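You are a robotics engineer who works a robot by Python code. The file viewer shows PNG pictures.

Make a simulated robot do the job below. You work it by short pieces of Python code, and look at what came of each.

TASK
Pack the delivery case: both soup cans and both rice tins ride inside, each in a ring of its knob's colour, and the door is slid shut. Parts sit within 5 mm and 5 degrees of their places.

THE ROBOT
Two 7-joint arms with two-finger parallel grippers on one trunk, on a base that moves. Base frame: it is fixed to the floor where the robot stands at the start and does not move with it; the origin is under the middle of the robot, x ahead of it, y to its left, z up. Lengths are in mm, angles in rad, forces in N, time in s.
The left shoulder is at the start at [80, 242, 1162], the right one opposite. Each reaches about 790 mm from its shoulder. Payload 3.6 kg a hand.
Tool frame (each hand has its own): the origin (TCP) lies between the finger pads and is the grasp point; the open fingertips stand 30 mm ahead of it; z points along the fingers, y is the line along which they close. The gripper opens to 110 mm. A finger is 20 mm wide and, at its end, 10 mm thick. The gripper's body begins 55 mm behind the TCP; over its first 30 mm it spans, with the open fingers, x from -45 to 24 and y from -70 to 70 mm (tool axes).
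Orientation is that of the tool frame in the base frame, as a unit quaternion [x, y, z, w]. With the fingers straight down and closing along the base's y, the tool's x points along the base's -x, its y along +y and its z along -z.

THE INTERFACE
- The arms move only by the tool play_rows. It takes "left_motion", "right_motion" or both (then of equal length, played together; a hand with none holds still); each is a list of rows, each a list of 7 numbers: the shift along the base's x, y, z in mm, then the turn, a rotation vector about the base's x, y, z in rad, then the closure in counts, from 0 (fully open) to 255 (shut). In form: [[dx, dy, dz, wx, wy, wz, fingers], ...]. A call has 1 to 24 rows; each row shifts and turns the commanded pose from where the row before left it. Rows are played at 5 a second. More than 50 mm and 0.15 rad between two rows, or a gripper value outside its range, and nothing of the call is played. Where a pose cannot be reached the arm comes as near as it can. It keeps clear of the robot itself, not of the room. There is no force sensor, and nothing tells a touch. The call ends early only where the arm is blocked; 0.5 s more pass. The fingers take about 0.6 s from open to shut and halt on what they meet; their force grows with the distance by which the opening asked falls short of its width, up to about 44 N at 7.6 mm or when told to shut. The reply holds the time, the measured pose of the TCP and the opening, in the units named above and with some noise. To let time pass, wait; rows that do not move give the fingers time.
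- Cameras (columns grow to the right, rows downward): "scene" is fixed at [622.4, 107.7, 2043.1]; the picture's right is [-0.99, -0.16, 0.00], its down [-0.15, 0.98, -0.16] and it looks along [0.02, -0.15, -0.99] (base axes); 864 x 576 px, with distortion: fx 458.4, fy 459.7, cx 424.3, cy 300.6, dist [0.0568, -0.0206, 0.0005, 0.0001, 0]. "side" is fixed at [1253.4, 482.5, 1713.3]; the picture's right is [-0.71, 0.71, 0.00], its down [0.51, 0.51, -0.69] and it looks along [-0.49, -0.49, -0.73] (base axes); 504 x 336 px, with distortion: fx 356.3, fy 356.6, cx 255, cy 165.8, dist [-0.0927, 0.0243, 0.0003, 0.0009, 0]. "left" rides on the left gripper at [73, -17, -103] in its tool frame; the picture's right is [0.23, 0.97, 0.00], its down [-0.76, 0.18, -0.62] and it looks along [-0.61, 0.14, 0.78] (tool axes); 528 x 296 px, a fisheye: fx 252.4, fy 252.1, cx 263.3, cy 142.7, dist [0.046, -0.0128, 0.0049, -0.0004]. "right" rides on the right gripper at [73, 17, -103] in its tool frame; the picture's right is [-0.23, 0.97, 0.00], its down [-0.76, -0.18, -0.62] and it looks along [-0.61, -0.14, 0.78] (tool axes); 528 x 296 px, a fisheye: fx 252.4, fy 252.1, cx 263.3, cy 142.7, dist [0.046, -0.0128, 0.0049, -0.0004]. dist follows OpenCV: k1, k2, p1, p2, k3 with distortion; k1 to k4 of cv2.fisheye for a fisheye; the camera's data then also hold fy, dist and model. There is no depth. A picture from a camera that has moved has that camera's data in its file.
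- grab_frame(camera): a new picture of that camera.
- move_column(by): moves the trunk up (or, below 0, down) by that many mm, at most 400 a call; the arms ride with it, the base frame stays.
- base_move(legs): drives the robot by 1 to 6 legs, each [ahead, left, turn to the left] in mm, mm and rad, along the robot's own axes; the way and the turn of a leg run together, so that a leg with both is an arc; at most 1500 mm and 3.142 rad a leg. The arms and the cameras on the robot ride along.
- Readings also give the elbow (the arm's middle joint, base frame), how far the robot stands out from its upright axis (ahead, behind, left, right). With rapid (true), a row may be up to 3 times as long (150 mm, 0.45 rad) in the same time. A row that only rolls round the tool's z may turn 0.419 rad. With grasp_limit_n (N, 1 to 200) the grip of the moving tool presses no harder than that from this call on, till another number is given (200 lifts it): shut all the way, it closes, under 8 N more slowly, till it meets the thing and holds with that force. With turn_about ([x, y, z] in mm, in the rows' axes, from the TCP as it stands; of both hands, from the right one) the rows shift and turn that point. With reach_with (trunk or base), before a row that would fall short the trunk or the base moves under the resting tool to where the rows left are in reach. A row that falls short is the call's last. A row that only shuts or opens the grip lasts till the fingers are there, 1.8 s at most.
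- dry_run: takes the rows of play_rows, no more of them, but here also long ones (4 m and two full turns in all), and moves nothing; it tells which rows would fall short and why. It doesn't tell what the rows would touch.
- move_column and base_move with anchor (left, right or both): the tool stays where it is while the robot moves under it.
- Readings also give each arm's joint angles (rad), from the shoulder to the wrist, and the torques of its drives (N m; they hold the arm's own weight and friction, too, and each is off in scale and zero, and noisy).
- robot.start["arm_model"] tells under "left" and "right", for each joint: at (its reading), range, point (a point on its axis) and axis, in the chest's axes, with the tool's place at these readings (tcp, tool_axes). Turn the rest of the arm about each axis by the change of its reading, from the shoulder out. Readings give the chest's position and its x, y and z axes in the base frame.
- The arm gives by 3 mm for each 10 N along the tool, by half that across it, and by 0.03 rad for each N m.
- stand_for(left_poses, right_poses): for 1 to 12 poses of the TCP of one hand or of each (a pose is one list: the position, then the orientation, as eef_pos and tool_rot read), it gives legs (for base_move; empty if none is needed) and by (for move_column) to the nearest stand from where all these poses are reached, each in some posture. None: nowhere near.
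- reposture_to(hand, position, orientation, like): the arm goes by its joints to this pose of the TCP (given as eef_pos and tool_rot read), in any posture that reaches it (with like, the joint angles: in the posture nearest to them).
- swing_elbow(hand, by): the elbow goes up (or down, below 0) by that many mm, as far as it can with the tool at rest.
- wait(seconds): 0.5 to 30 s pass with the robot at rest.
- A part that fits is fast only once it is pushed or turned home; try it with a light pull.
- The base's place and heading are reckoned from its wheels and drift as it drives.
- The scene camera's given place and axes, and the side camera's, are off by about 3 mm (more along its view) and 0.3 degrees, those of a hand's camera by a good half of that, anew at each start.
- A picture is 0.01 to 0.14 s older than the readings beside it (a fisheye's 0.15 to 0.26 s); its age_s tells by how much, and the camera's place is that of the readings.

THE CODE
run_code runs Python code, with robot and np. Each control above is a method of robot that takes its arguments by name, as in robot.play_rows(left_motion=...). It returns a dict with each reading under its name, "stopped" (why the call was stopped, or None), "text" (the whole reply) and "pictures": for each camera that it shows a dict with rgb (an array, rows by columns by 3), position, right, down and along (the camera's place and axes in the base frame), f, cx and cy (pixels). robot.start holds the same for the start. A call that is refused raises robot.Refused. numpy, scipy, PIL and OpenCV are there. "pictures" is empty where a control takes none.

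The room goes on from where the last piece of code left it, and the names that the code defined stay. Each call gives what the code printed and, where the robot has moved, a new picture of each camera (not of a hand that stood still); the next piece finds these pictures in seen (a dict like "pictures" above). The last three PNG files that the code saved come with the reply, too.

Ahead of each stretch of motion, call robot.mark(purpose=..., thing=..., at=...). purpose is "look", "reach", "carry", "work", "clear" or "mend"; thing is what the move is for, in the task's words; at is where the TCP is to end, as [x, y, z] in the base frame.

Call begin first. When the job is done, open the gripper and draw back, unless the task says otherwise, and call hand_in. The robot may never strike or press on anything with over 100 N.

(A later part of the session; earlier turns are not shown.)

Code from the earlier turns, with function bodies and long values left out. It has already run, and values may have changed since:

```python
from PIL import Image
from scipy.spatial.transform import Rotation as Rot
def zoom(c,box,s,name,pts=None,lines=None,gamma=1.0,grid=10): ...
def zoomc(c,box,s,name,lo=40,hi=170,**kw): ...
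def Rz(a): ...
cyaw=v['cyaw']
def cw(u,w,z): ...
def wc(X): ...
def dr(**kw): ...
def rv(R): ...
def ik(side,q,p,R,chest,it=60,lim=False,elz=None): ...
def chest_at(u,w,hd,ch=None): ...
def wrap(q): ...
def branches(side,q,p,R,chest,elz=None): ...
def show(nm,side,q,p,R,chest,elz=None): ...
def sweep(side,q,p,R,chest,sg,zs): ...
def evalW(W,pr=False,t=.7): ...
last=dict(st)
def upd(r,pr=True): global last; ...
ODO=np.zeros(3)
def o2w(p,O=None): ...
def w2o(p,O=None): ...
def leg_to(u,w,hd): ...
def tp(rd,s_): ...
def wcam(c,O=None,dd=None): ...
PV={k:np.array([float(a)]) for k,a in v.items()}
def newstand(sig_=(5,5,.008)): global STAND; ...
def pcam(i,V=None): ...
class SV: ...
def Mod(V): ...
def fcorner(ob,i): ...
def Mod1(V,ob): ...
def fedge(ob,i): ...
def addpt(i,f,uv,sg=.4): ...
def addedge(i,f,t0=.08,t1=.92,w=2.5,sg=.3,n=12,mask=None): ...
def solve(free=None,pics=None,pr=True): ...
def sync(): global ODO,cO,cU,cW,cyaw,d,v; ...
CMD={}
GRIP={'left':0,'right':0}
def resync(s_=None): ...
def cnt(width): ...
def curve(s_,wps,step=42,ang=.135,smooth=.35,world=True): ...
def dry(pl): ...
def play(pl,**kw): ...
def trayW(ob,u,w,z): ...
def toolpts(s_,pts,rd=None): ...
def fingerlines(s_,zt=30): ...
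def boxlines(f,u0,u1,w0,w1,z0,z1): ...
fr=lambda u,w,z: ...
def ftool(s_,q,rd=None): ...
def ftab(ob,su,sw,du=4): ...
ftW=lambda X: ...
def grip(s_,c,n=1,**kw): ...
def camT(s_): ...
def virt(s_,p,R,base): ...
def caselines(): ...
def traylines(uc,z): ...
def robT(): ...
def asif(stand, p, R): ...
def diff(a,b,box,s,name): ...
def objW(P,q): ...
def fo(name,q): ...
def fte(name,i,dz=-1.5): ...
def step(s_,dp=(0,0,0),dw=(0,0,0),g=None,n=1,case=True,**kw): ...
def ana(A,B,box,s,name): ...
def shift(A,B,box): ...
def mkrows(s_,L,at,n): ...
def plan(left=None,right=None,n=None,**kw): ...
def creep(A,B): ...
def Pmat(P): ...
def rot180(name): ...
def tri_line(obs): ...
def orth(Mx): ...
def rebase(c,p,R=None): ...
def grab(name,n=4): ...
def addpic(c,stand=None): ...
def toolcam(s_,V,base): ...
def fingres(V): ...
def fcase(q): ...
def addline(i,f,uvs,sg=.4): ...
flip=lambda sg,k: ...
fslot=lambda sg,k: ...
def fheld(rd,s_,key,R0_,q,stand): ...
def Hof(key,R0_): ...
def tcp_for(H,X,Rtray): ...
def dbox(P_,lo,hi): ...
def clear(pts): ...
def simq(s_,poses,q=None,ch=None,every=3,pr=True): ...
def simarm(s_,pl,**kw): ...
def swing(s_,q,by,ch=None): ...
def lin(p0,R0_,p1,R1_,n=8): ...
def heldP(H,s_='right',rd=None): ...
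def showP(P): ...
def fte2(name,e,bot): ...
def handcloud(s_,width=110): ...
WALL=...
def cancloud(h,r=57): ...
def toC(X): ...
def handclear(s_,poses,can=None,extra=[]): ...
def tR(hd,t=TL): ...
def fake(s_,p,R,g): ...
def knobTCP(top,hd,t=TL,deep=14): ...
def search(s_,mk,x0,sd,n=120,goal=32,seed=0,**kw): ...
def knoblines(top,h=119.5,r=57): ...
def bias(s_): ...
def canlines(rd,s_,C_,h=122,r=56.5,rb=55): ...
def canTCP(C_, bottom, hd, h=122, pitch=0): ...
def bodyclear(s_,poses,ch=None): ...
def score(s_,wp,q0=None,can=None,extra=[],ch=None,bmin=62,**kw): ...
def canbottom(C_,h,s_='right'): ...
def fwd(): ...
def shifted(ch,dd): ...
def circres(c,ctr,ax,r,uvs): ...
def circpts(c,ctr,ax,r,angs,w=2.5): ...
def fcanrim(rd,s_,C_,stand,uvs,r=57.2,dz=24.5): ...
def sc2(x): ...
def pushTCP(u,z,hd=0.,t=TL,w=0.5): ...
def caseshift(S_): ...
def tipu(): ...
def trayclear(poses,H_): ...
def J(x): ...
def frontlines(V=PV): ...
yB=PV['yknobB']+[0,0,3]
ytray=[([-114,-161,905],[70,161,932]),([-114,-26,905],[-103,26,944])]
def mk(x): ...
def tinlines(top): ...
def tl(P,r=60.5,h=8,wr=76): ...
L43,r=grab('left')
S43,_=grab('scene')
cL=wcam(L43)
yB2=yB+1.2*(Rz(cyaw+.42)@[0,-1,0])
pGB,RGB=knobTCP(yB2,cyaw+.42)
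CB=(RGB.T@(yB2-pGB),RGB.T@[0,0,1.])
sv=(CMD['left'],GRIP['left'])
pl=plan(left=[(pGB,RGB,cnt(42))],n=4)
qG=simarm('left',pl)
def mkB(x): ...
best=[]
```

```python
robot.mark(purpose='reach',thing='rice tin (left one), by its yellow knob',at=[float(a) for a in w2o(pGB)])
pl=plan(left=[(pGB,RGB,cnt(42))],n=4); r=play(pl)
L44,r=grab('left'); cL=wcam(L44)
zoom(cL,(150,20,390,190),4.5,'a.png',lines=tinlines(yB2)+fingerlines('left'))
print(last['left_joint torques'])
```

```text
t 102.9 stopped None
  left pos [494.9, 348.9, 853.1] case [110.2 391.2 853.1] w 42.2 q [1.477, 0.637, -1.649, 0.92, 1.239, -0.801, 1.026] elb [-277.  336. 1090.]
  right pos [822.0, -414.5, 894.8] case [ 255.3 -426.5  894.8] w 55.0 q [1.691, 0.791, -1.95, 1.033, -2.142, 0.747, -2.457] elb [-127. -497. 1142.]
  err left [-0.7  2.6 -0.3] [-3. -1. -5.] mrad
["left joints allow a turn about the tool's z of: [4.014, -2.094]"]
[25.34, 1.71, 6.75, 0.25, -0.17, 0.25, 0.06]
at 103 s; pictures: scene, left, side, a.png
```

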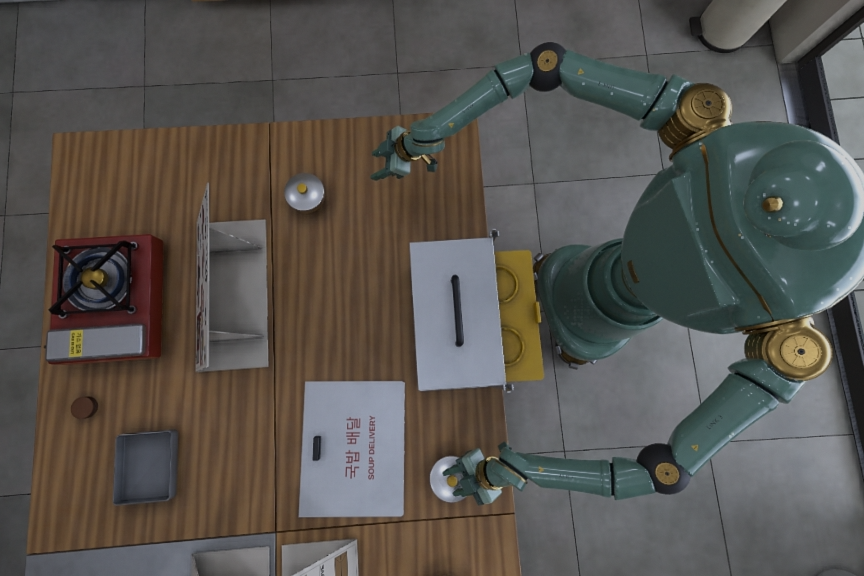

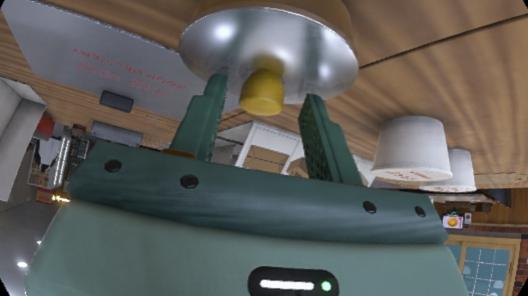

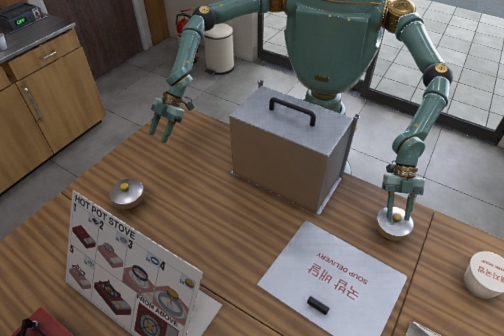

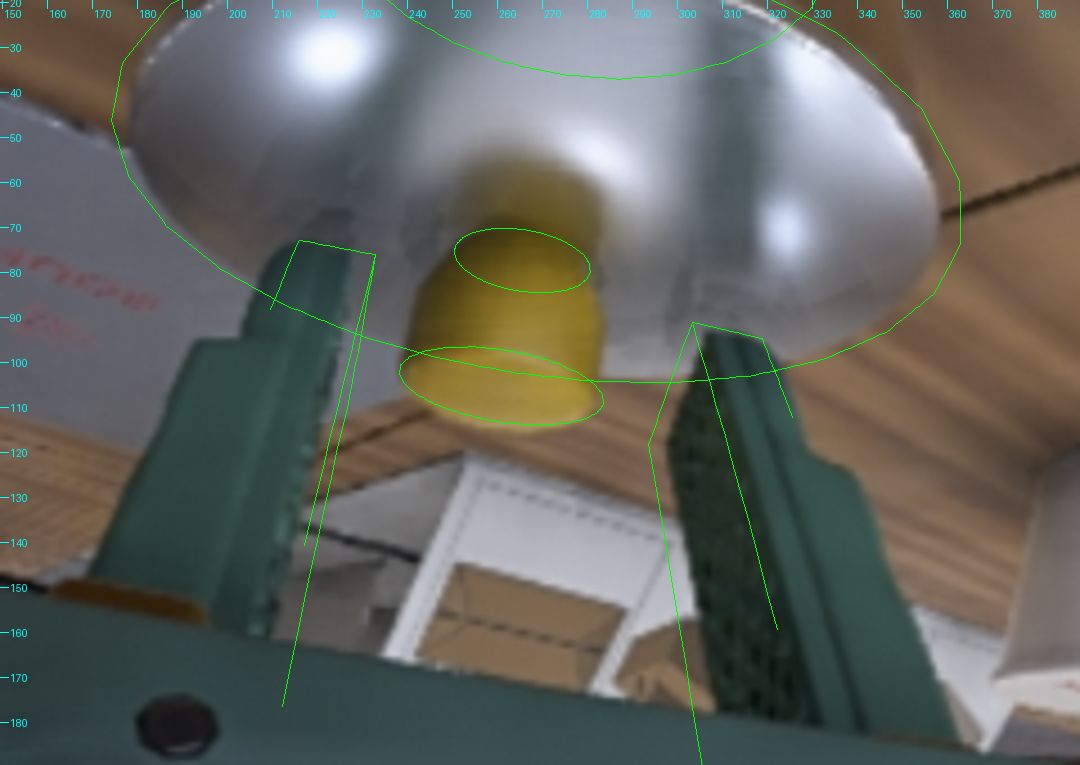

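```python
dpo=np.array([0.9,-1.6,0])
r=robot.play_rows(left_motion=[[*dpo,0,0,0,float(cnt(36))],[0,0,0,0,0,0,255],[0,0,0,0,0,0,255]]); upd(r); GRIP['left']=255; CMD['left']=(CMD['left'][0]+dpo,CMD['left'][1])
L45,r=grab('left'); cL=wcam(L45)
zoom(cL,(150,20,390,190),4.5,'a.png',lines=tinlines(yB2)+fingerlines('left'))
print(last['left_joint torques'],bias('left'))
```

```text
t 103.8 stopped None
  left pos [495.1, 348.2, 853.9] case [110.2 390.5 853.9] w 24.8 q [1.475, 0.634, -1.651, 0.92, 1.232, -0.806, 1.033] elb [-277.  339. 1090.]
  right pos [821.8, -414.6, 894.9] case [ 255.1 -426.6  894.9] w 55.0 q [1.691, 0.791, -1.95, 1.033, -2.142, 0.747, -2.457] elb [-127. -497. 1142.]
[25.08, 1.7, 6.5, 0.16, -0.24, 0.57, 0.13] [-1.43  3.47  0.49]
at 104 s; pictures: scene, left, side, a.png
```

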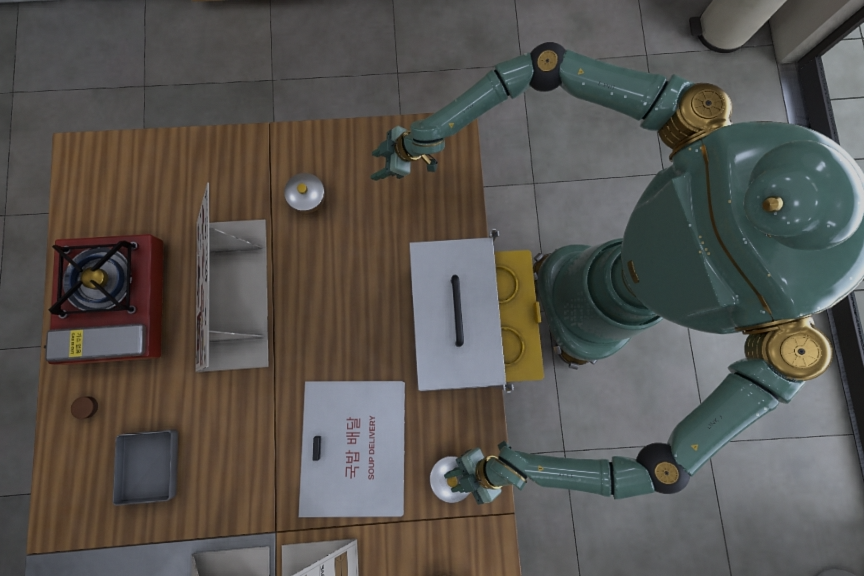

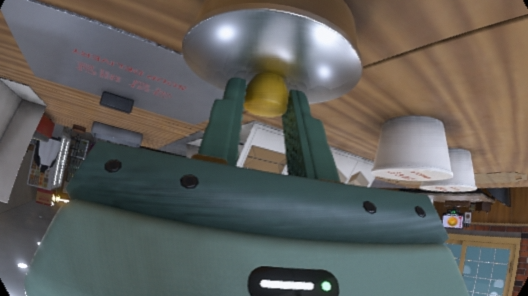

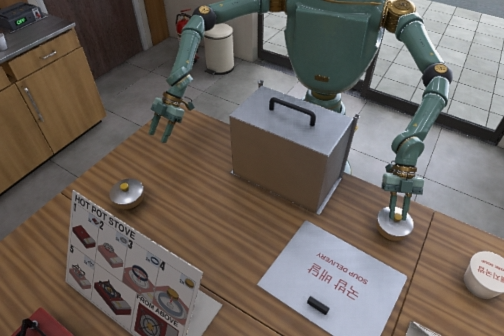

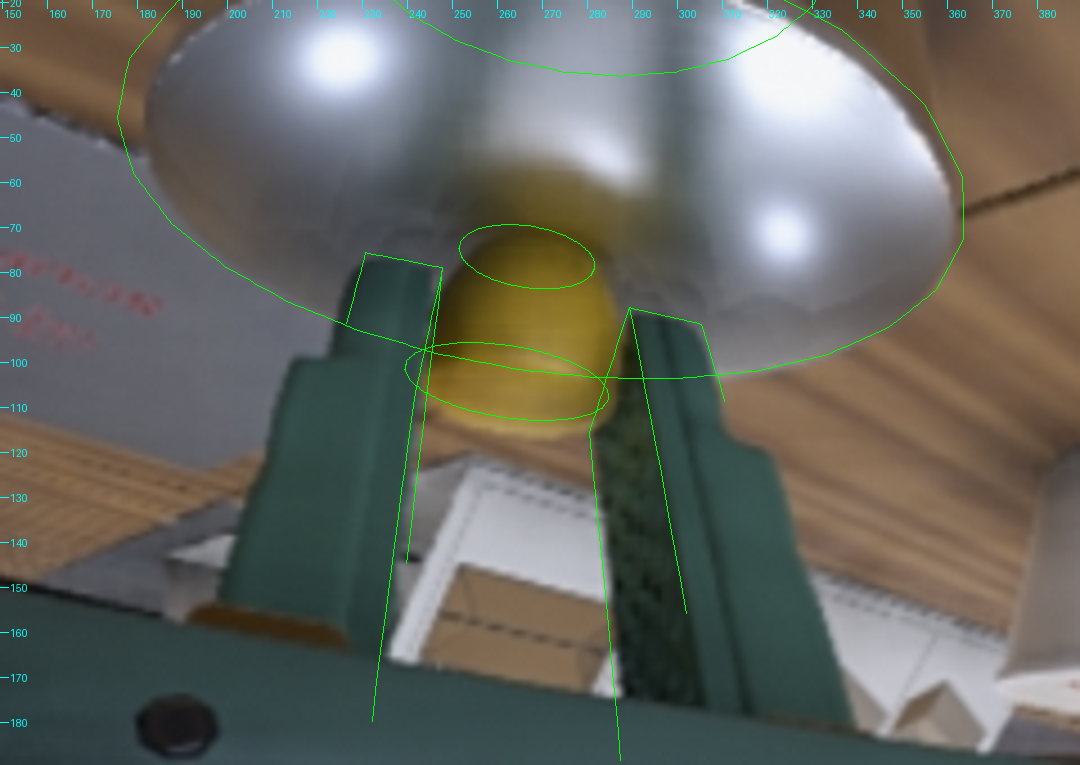

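```python
p,R=tp(last,'left'); pw=o2w(p); Rw=Rz(ODO[2])@R
kt=Rw.T@(yB2-pw); print(kt); kt[1]=0
CB=(kt,Rw.T@[0,0,1.]); print(CB)
p0=o2w(CMD['left'][0]); R0w=Rz(ODO[2])@CMD['left'][1]
def mkB(x):
    return [(p0+[0,0,22],R0w),
            canTCP(CB,cw(x[0],x[1],x[2]),x[3],78),
            canTCP(CB,cw(x[4],x[5],x[6]),x[7],78),
            canTCP(CB,cw(-50,88,958),-.27,78),
            canTCP(CB,cw(-25,76.3,939),-.27,78)]
x=search('left',mkB,[-45,285,925,.05,-92,165,962,-.2],[20,20,10,.15,15,20,8,.15],n=150,goal=20,can=(CB[0],78),extra=ytray,smooth=.8)
pl=plan(left=mkB(x),smooth=.8,step=36); simarm('left',pl); print(handclear('left',pl['left'][1],can=(CB[0],78),extra=ytray)); print(np.round(pl['left'][0],2))
```

```text
[ 0.29 -1.78 20.51]
(array([ 0.29,  0.  , 20.51]), array([-0.64,  0.  , -0.77]))
[-49.3, 257.88, 923.33, -0.05, -89.37, 165.0, 959.57, -0.2] {'L': np.float64(12.0), 'mm': np.float64(0.18), 'cl': np.float64(99.0), 'hc': np.float64(7.0), 'em': np.float64(0.0), 'q': array([ 1.82,  0.75, -1.61,  2.12,  1.43, -1.35,  1.41]), 'body': np.float64(187.0)}
2 [ 1.55  0.79 -1.66  1.25  1.21 -0.93  1.14] 0 tcp [ 84. 367. 897.] elb [-307.  372. 1114.] clear [312. 307. 106.  94.]
5 [ 1.65  1.03 -1.65  1.75  1.26 -1.08  1.18] 0 tcp [ 14. 315. 955.] elb [-369.  412. 1143.] clear [387. 385. 120. 108.]
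8 [ 1.77  1.2  -1.62  2.1   1.41 -1.2   1.14] 0 tcp [ -56.  262. 1012.] elb [-417.  430. 1164.] clear [426. 439. 180. 168.]
11 [ 1.87  1.13 -1.59  2.33  1.52 -1.35  1.3 ] 0 tcp [ -98.  175. 1050.] elb [-398.  424. 1182.] clear [417. 425. 218. 206.]
14 [ 1.86  0.82 -1.6   2.2   1.48 -1.38  1.42] 0 tcp [ -58.   91. 1047.] elb [-313.  378. 1189.] clear [342. 337. 186. 174.]
16 [ 1.82  0.75 -1.61  2.12  1.43 -1.35  1.41] 0 tcp [ -38.   80. 1033.] elb [-295.  366. 1181.] clear [319. 314. 164. 152.]
worst clearance 91.0 joint margin 0.18
[[105. 102.  86.  72.  63.  54.  42.  44.  69.  53.  49.  57.  51.  46.  29.  15.  11.]
 [158. 153. 138. 119. 101.  78.  59.  42.  28.  14.   9.  16.  14.  10.  14.  12.   7.]]
[[ -0.     0.    10.52  -0.     0.     0.   255.  ]
 [ -5.87  -6.91  16.15   0.     0.    -0.02 255.  ]
 [-15.41 -18.15  16.97   0.     0.    -0.05 255.  ]
 [-18.96 -22.32  19.28   0.     0.    -0.06 255.  ]
 [-18.96 -22.32  19.28   0.     0.    -0.06 255.  ]
 [-18.96 -22.32  19.28   0.     0.    -0.06 255.  ]
 [-18.96 -22.32  19.28   0.     0.    -0.06 255.  ]
 [-18.96 -22.32  19.28   0.     0.    -0.06 255.  ]
 [-18.34 -22.81  18.93   0.     0.    -0.06 255.  ]
 [ -9.64 -29.56  14.06   0.     0.    -0.05 255.  ]
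 [ -6.01 -32.38  12.02   0.    -0.    -0.05 255.  ]
 [ -4.77 -32.14  11.47  -0.     0.    -0.05 255.  ]
 [ 14.45 -28.29   3.03  -0.    -0.    -0.03 255.  ]
 [ 22.81 -26.62  -0.64   0.     0.    -0.03 255.  ]
 [ 20.64 -17.89  -4.96  -0.    -0.    -0.02 255.  ]
 [ 15.14  -4.81  -9.52   0.     0.     0.   255.  ]
 [  7.06  -1.5   -4.97   0.     0.     0.   255.  ]]
at 104 s; pictures: none, as the robot has not moved
```

```python
x=[-55,272,935,-.03,-98,162,966,-.2]
wp=mkB(x)
def ramp(pl,s_,fr=(.3,.7)):
    rows,poses=pl[s_]; r0=np.array(rows[0]); p,R=CMD[s_]; nr=[];npz=[]
    for f in fr:
        a=r0.copy(); a[:6]*=f; nr.append([float(b) for b in a]); p=p+a[:3]; R=Rot.from_rotvec(a[3:6]).as_matrix()@R; npz.append((p,R,a[6]))
    return {s_:(nr+rows[1:],npz+poses[1:])}
pl=ramp(plan(left=wp,smooth=.8,step=37),'left'); hc=handclear('left',pl['left'][1],can=(CB[0],78),extra=ytray); print(hc); print(len(pl['left'][0]))
q,wst,mm=simq('left',pl['left'][1],pr=False); print(wst,mm)
assert hc[:,:-1].min()>=11 and mm>.1
robot.mark(purpose='carry',thing='rice tin to the left yellow ring',at=[float(a) for a in w2o(canTCP(CB,cw(-22.4,76.3,921),-.27,78)[0])])
r=play(pl)
print('bottom',wc(canbottom(CB,78,'left')).round(1),last['left_joint torques'])
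L46,r=grab('left'); cL=wcam(L46); S46,_=grab('scene')
ring=lambda P,sg,r=45.5,h=8:[objW(P,[r*np.cos(a),sg*75.3+r*np.sin(a),h]) for a in np.linspace(0,2*np.pi,37)]
zoom(cL,(100,0,440,190),3.2,'a.png',lines=canlines(r,'left',CB,78,55,39.5)+[ring(PV['Py1'],1)]+fingerlines('left'))
zoom(wcam(S46),(460,230,580,410),6,'b.png',lines=canlines(r,'left',CB,78,55,39.5)+[ring(PV['Py1'],1),ring(PV['Py1'],-1)])
```

```text
[[105. 105. 102.  87.  74.  68.  61.  51.  59.  82.  62.  57.  65.  58.  50.  30.  16.  11.]
 [158. 158. 153. 139. 122. 105.  83.  66.  52.  41.  24.  17.  25.  20.  10.  13.  12.   7.]]
18
95.0 0.15574877776969132
Traceback (most recent call last):
  File "code93", line 10, in <module>
    assert hc[:,:-1].min()>=11 and mm>.1
           ^^^^^^^^^^^^^^^^^^^^^^^^^^^^^
AssertionError
at 104 s; pictures: none, as the robot has not moved
```

```python
wp=[(p0+[0,0,22],R0w),canTCP(CB,cw(-55,272,935),-.03,78),canTCP(CB,cw(-102,158,966),-.2,78),canTCP(CB,cw(-58,80,962),-.27,78),canTCP(CB,cw(-25,76.3,939),-.27,78)]
pl=ramp(plan(left=wp,smooth=.8,step=37),'left'); hc=handclear('left',pl['left'][1],can=(CB[0],78),extra=ytray); print(hc); print(len(pl['left'][0]))
q,wst,mm=simq('left',pl['left'][1],pr=False); print(wst,mm)
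assert hc[:,:-1].min()>=11 and mm>.1
robot.mark(purpose='carry',thing='rice tin to the left yellow ring',at=[float(a) for a in w2o(canTCP(CB,cw(-22.4,76.3,921),-.27,78)[0])])
r=play(pl)
print('bottom',wc(canbottom(CB,78,'left')).round(1),last['left_joint torques'])
L46,r=grab('left'); cL=wcam(L46); S46,_=grab('scene')
ring=lambda P,sg,r=45.5,h=8:[objW(P,[r*np.cos(a),sg*75.3+r*np.sin(a),h]) for a in np.linspace(0,2*np.pi,37)]
zoom(cL,(100,0,440,190),3.2,'a.png',lines=canlines(r,'left',CB,78,55,39.5)+[ring(PV['Py1'],1)]+fingerlines('left'))
zoom(wcam(S46),(460,230,580,410),6,'b.png',lines=canlines(r,'left',CB,78,55,39.5)+[ring(PV['Py1'],1),ring(PV['Py1'],-1)])
```

```text
[[105. 105. 102.  88.  76.  69.  63.  53.  54.  77.  69.  58.  63.  70.  62.  52.  32.  16.  11.]
 [158. 158. 153. 140. 124. 108.  87.  70.  56.  44.  29.  17.  22.  29.  23.  11.  12.  12.   7.]]
19
95.0 0.13058876493047666
t 108.1 stopped None
  left pos [420.6, 15.5, 1033.4] case [ -37.9   83.4 1033.4] w 24.8 q [1.81, 0.766, -1.6, 2.133, 1.419, -1.353, 1.407] elb [-297.  366. 1178.]
  right pos [822.0, -414.4, 894.8] case [ 255.4 -426.4  894.8] w 55.0 q [1.688, 0.787, -1.95, 1.028, -2.14, 0.745, -2.459] elb [-130. -497. 1142.]
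  err left [-1.2  3.4  0.5] [ 2. -3. -1.] mrad
["left joints allow a turn about the tool's z of: [4.712, -1.571]"]
bottom [-25.1  80.  939.6] [20.32, 0.41, 9.61, 0.3, -0.54, 0.22, 0.04]
Traceback (most recent call last):
  File "code94", line 10, in <module>
    zoom(cL,(100,0,440,190),3.2,'a.png',lines=canlines(r,'left',CB,78,55,39.5)+[ring(PV['Py1'],1)]+fingerlines('left'))
                                              ~~~~~~~~^^^^^^^^^^^^^^^^^^^^^^^^
  File "code53", line 17, in canlines
    p,R=tp(rd,s_); Rw=Rz(ODO[2])@R; top=o2w(p)+Rw@C_[0]; ax=Rw@C_[1]; e1=np.cross(ax,[0,1,0]); e1/=np.linalg.norm(e1); e2=np.cross(ax,e1)
        ~~^^^^^^^
  File "code18", line 2, in tp
    def tp(rd,s_): return np.array(rd[s_+'_eef_pos'],float),Rot.from_quat(rd[s_+'_tool_rot']).as_matrix()
                                   ~~^^^^^^^^^^^^^^^
KeyError: 'left_eef_pos'
at 108 s; pictures: scene, left, side
```

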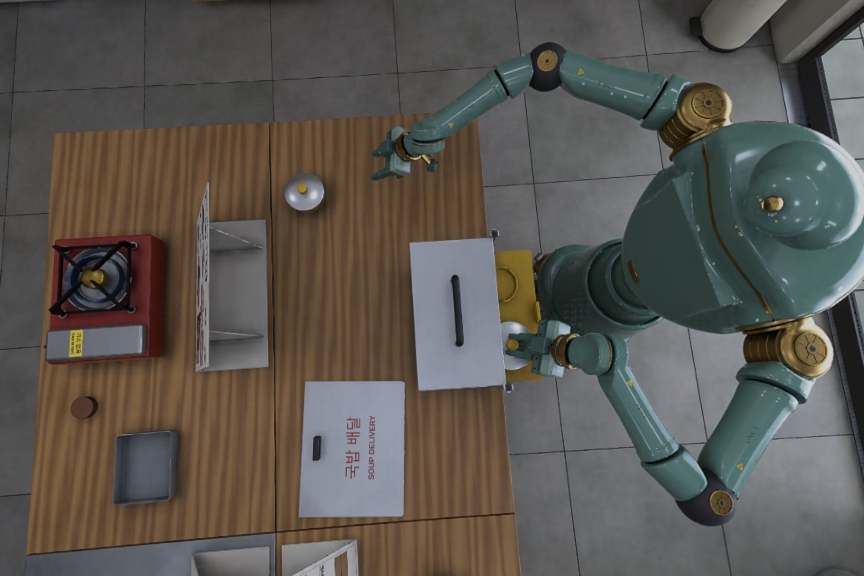

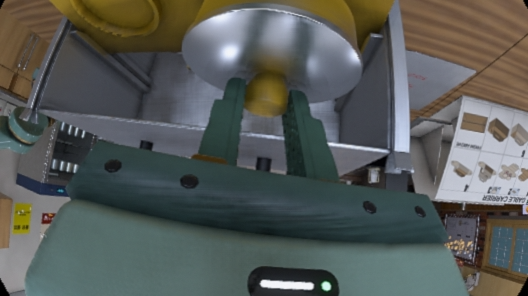

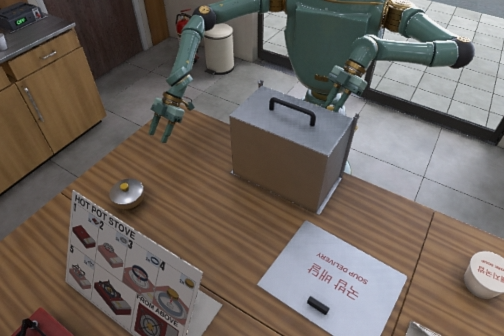

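```python
zoomc(cL,(0,0,440,200),2.8,'a.png',lo=0,hi=160,lines=canlines(last,'left',CB,78,55,39.5)+[ring(PV['Py1'],1),ring(PV['Py1'],-1)]+fingerlines('left')+frontlines())
zoom(wcam(S46),(460,230,580,410),6,'b.png',lines=canlines(last,'left',CB,78,55,39.5)+[ring(PV['Py1'],1),ring(PV['Py1'],-1)])
zoom(wcam(S46),(480,305,550,385),12,'c.png')
print(shift(L45,L46,(200,10,345,70)))
```

```text
[1.03 0.68 0.4 ]
at 108 s; pictures: a.png, b.png, c.png
```

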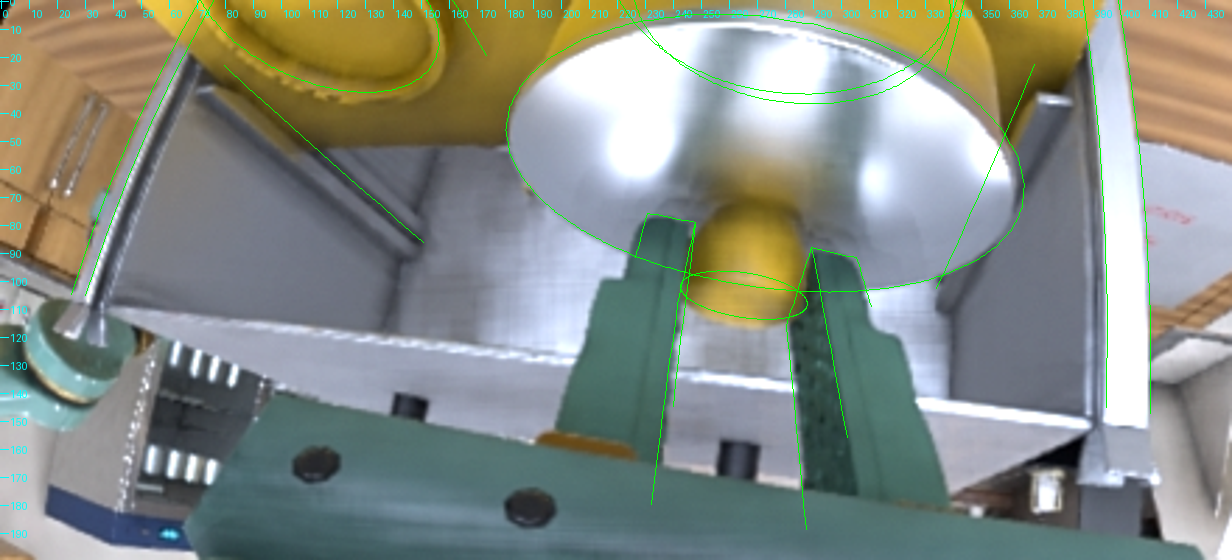

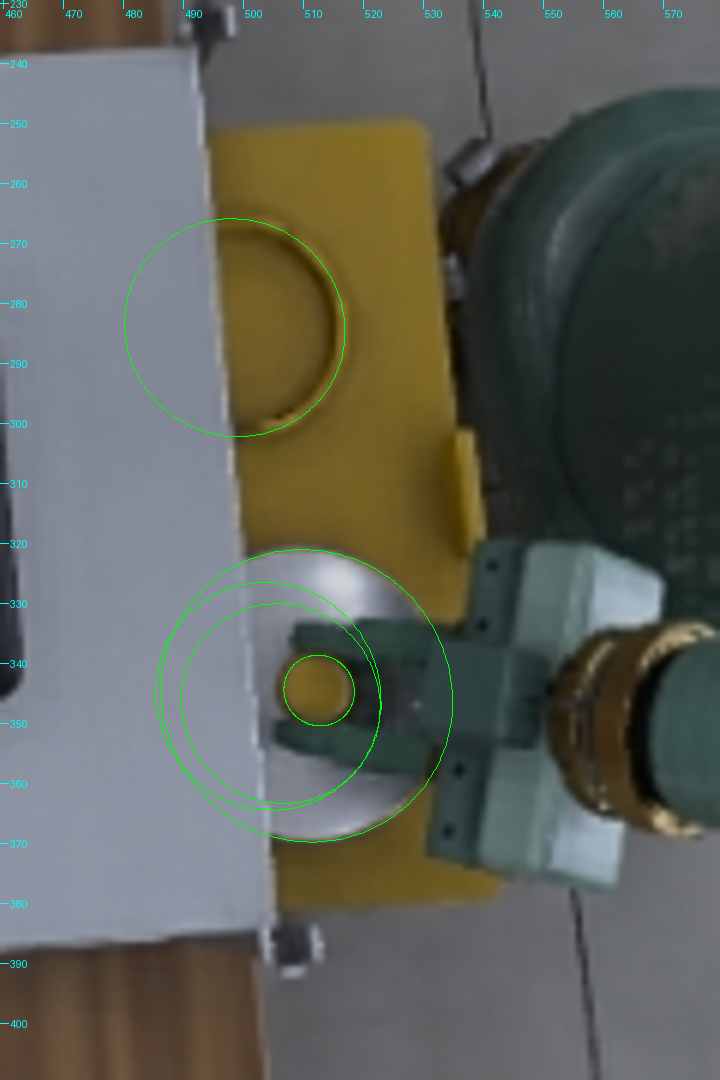

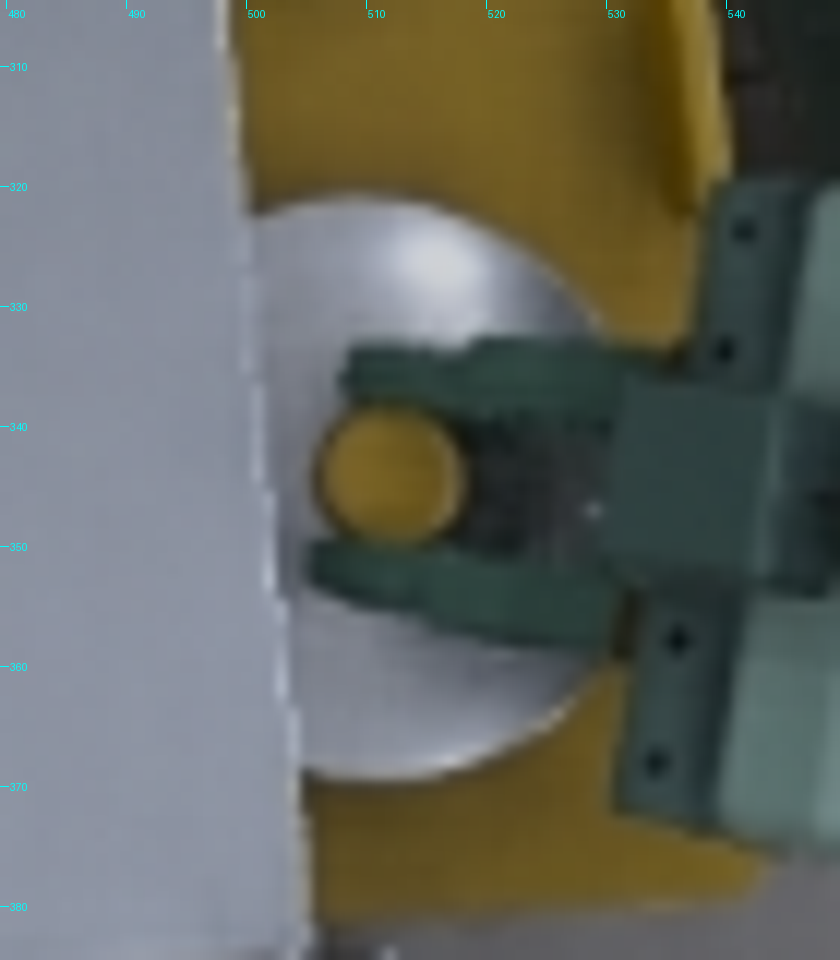

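```python
r=step('left',(1.5,-3.4,-7),n=2)
print('bottom',wc(canbottom(CB,78,'left')).round(1))
S47,_=grab('scene')
zoom(wcam(S47),(480,305,550,385),12,'c.png',lines=canlines(last,'left',CB,78,55,39.5)[:2])
```

```text
t 108.7 stopped None
  left pos [422.5, 11.0, 1025.5] case [ -37.1   78.6 1025.5] w 24.8 q [1.792, 0.752, -1.607, 2.126, 1.395, -1.347, 1.417] elb [-297.  368. 1174.]
  right pos [822.0, -414.4, 894.6] case [ 255.4 -426.4  894.6] w 55.0 q [1.688, 0.787, -1.95, 1.03, -2.14, 0.745, -2.459] elb [-130. -497. 1142.]
  err left [-1.6  1.9 -0.4] [-1. -1.  0.] mrad
["left joints allow a turn about the tool's z of: [4.712, -1.571]"]
  tq [20.57, 0.0, 9.5, -0.01, -0.53, 0.22, 0.09]
bottom [-24.5  75.  931.6]
at 109 s; pictures: scene, left, side, c.png
```

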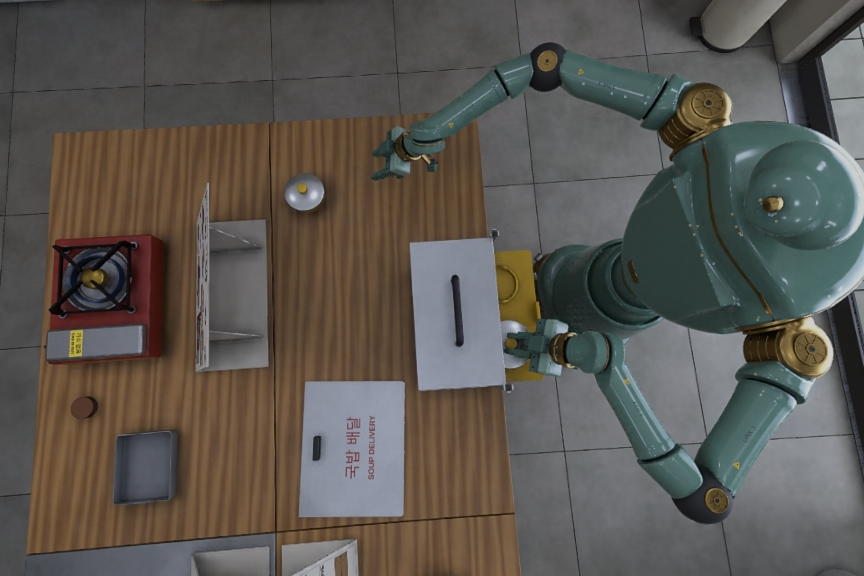

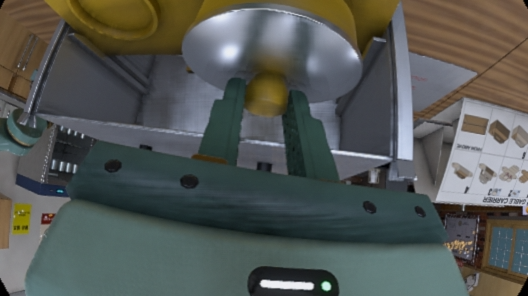

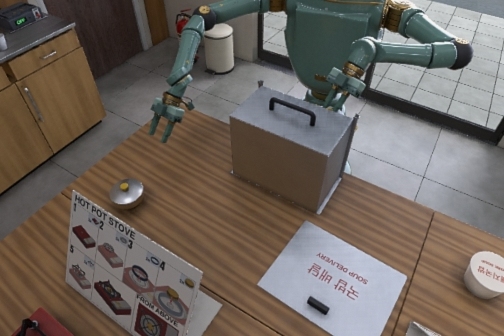

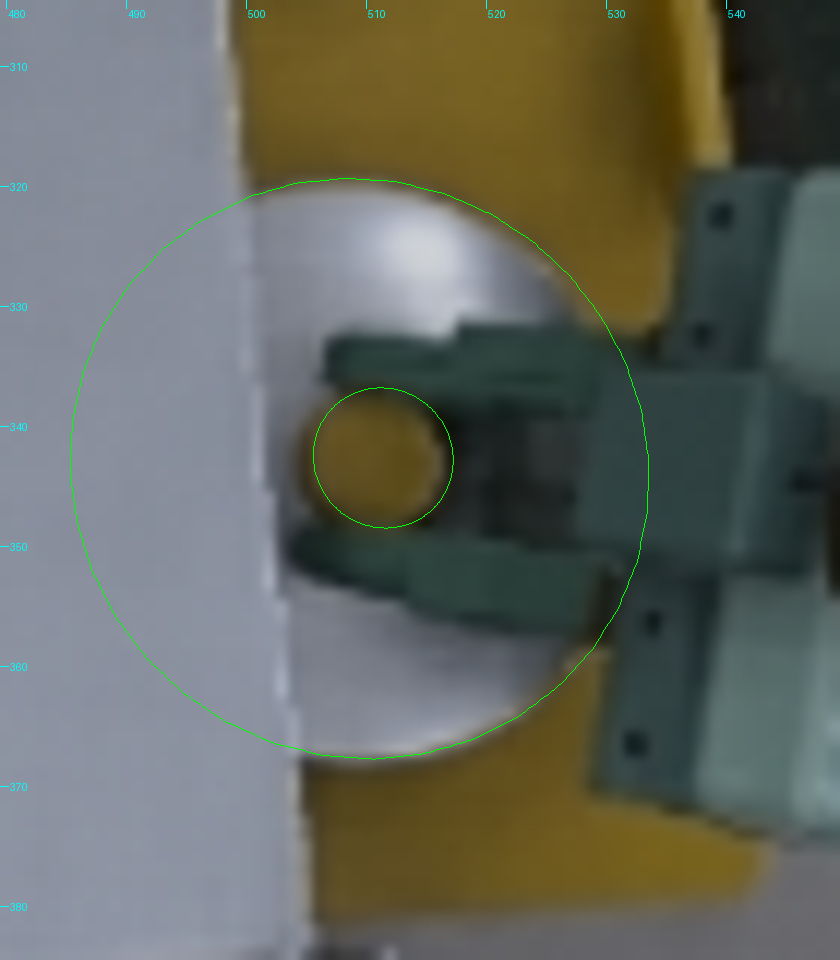

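```python
r=step('left',(-0.3,0.2,-12),n=3)
print('bottom',wc(canbottom(CB,78,'left')).round(1))
S48,_=grab('scene'); L48,_=grab('left')
zoom(wcam(S48),(470,235,560,395),6,'c.png',lines=canlines(last,'left',CB,78,55,39.5)[:2]+tl(PV['Py1'],45.5,8,75.3))
print(shift(L46,L48,(200,10,345,70)), shift(S47,S48,(497,245,540,305)))
```

```text
t 109.6 stopped None
  left pos [422.4, 11.9, 1017.2] case [ -37.    79.5 1017.2] w 24.8 q [1.766, 0.752, -1.613, 2.133, 1.344, -1.34, 1.431] elb [-295.  365. 1169.]
  right pos [820.4, -414.5, 896.1] case [ 253.8 -426.2  896.1] w 55.0 q [1.686, 0.787, -1.95, 1.028, -2.14, 0.744, -2.459] elb [-130. -497. 1142.]
  err left [-1.3  2.7  3.3] [  5. -15.   1.] mrad
["left joints allow a turn about the tool's z of: [4.887, -1.571]"]
  tq [14.82, -1.31, 6.21, 0.43, 0.0, 0.43, 0.05]
bottom [-23.   76.2 923.5]
[ 0.35 -0.49  0.95] [ 0.09 -0.15  0.97]
at 110 s; pictures: scene, left, side, c.png
```

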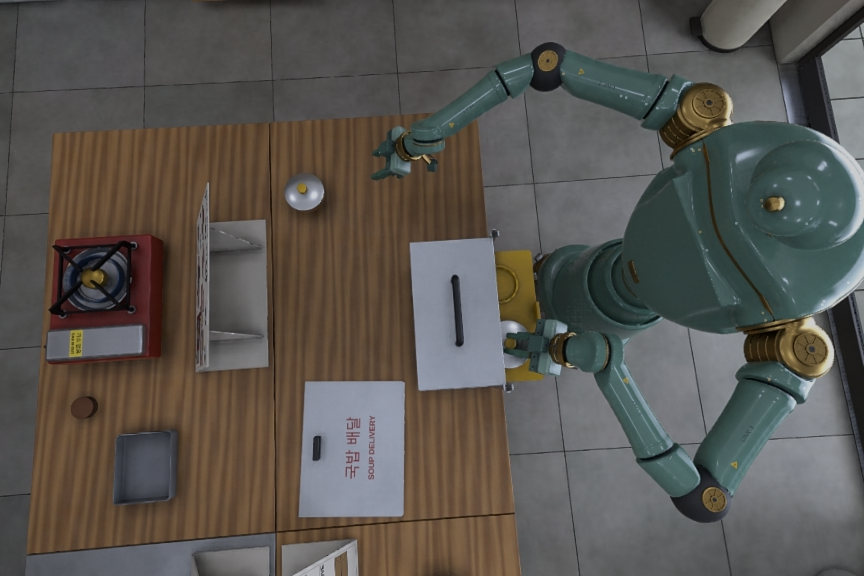

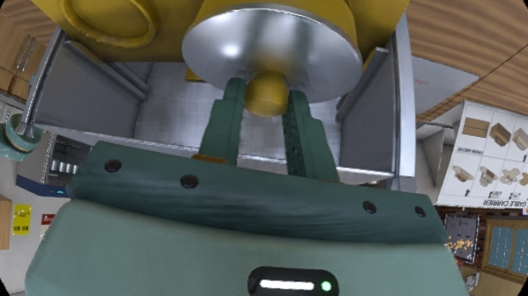

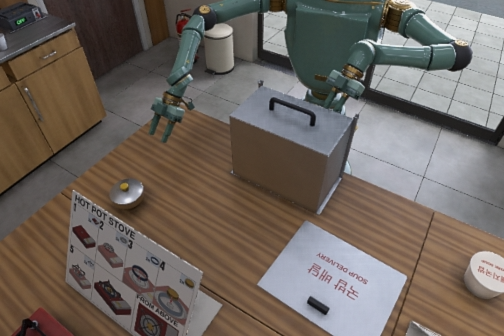

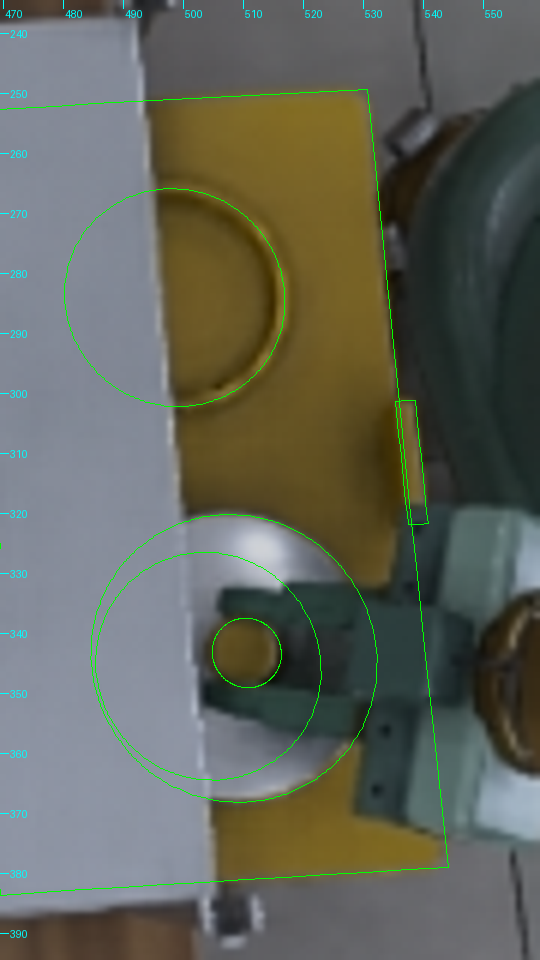

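```python
print(last['stands out'])
pc=o2w(CMD['left'][0]); Rc_=Rz(ODO[2])@CMD['left'][1]
pRest=cw(-105,290,1040); RRest=tR(-.27)
sv=GRIP['left']; GRIP['left']=cnt(44)
wp=[(pc+Rz(cyaw-.27)@[-22,0,30],Rc_),(cw(-95,130,1058),Rc_),(pRest,RRest)]
pl=plan(left=wp,smooth=.8); hc=handclear('left',pl['left'][1],extra=ytray); print(hc); q,wst,mm=simq('left',pl['left'][1]); print(wst,mm)
GRIP['left']=sv
assert mm>.08 and hc.min()>5
robot.mark(purpose='clear',thing='rice tin in the left yellow ring',at=[float(a) for a in w2o(pRest)])
grip('left',cnt(44),n=1)
L49,_=grab('left')
r=play(pl)
L50,_=grab('left'); S50,_=grab('scene'); D50,_=grab('side')
topB=objW(PV['Py1'],[0,75.3,78])
zoomc(wcam(L50),(0,0,300,170),4,'a.png',lo=0,hi=180,lines=tl(PV['Py1'],45.5,8,75.3)+tinlines(topB))
zoom(wcam(S50),(470,235,560,395),6,'c.png',lines=tl(PV['Py1'],45.5,8,75.3)+tinlines(topB))
```

```text
[742.0, 322.0, 496.0, 514.0]
[[ 17.  37.  44.  52.  68.  77.  93. 102.]]
2 [ 1.87  1.01 -1.57  2.31  1.53 -1.36  1.33] 0 tcp [ -91.  132. 1055.] elb [-364.  409. 1187.] clear [393. 392. 213. 201.]
5 [ 1.81  1.34 -1.55  2.22  1.65 -1.17  0.82] 0 tcp [-102.  247. 1045.] elb [-462.  439. 1170.] clear [448. 482. 234. 222.]
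7 [ 1.79  1.42 -1.55  2.14  1.72 -1.12  0.61] 0 tcp [-105.  290. 1040.] elb [-487.  441. 1167.] clear [455. 504. 252. 240.]
159.0 0.2004524577583715
t 110.3 stopped None
  left pos [422.9, 10.2, 1012.5] case [ -36.9   77.7 1012.5] w 44.1 q [1.763, 0.749, -1.614, 2.124, 1.354, -1.335, 1.426] elb [-291.  367. 1168.]
  right pos [820.8, -414.7, 895.8] case [ 254.1 -426.5  895.8] w 55.0 q [1.688, 0.787, -1.95, 1.03, -2.14, 0.745, -2.459] elb [-130. -497. 1142.]
t 112.3 stopped None
  left pos [308.1, 204.0, 1039.9] case [-104.7  292.5 1039.9] w 44.1 q [1.773, 1.428, -1.532, 2.14, 1.728, -1.112, 0.6] elb [-487.  442. 1167.]
  right pos [820.9, -414.5, 895.7] case [ 254.3 -426.3  895.7] w 55.0 q [1.688, 0.787, -1.95, 1.028, -2.14, 0.744, -2.459] elb [-130. -497. 1142.]
  err left [-0.2  2.5 -0.1] [-3. -2.  2.] mrad
["left joints allow a turn about the tool's z of: [3.491, -2.269]"]
at 112 s; pictures: scene, left, side, a.png, c.png
```

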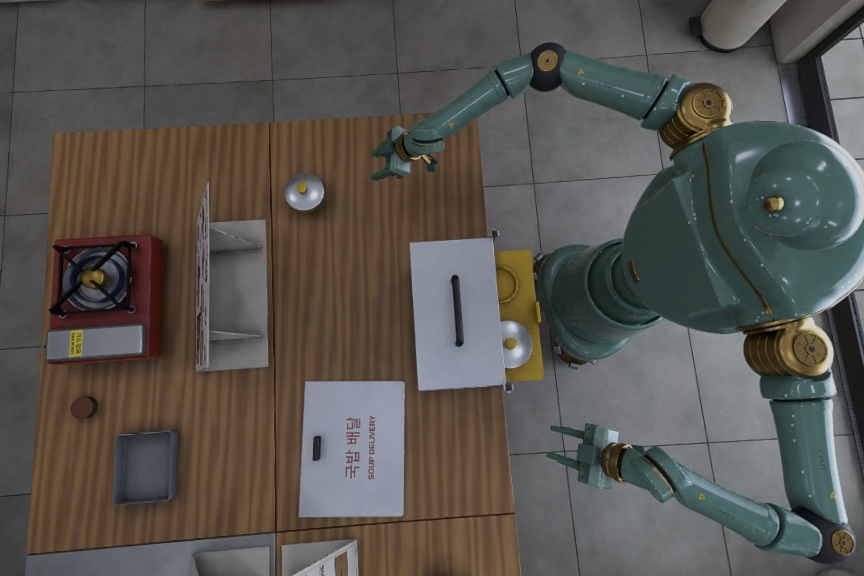

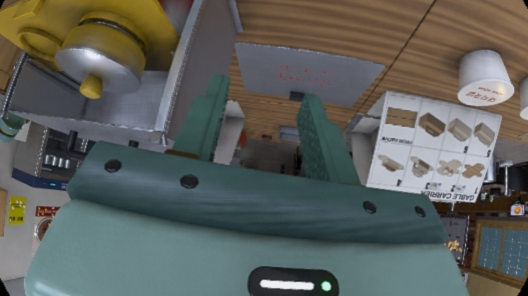

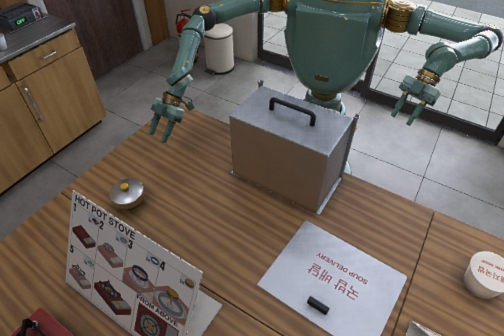

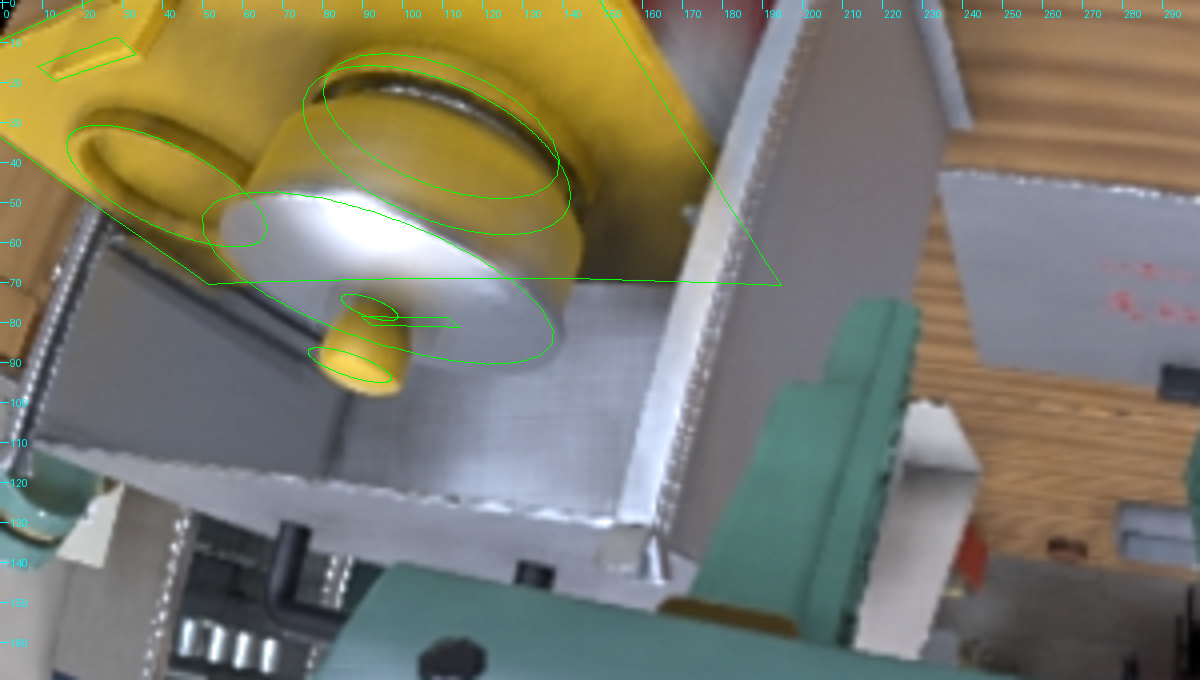

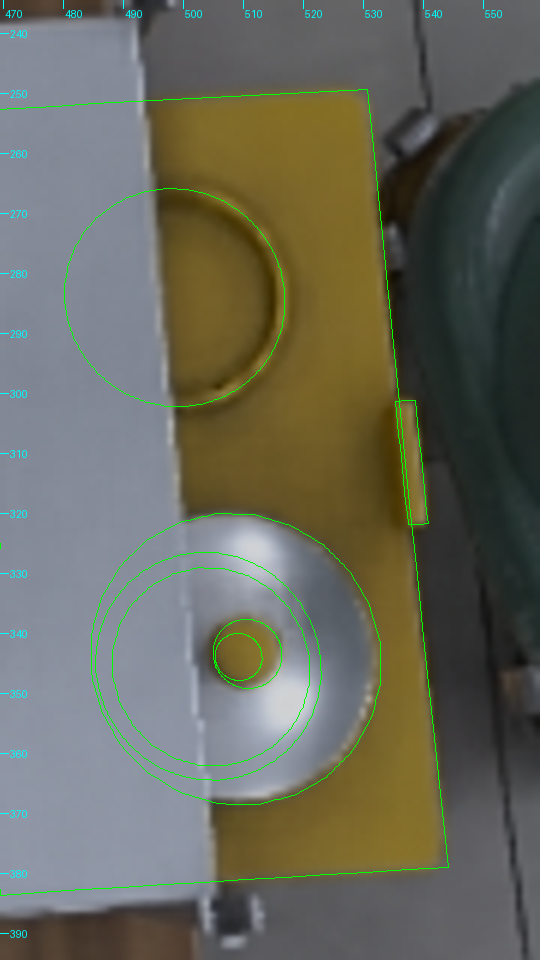

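```python
zoomc(wcam(L50),(10,0,170,105),7,'a.png',lo=0,hi=200)
im=Image.open('a.png').rotate(160,expand=True,resample=Image.BICUBIC); im.save('a2.png')
zoomc(wcam(S50),(495,325,535,365),20,'b.png',lo=20,hi=200)
```

```text
at 112 s; pictures: a.png, a2.png, b.png
```

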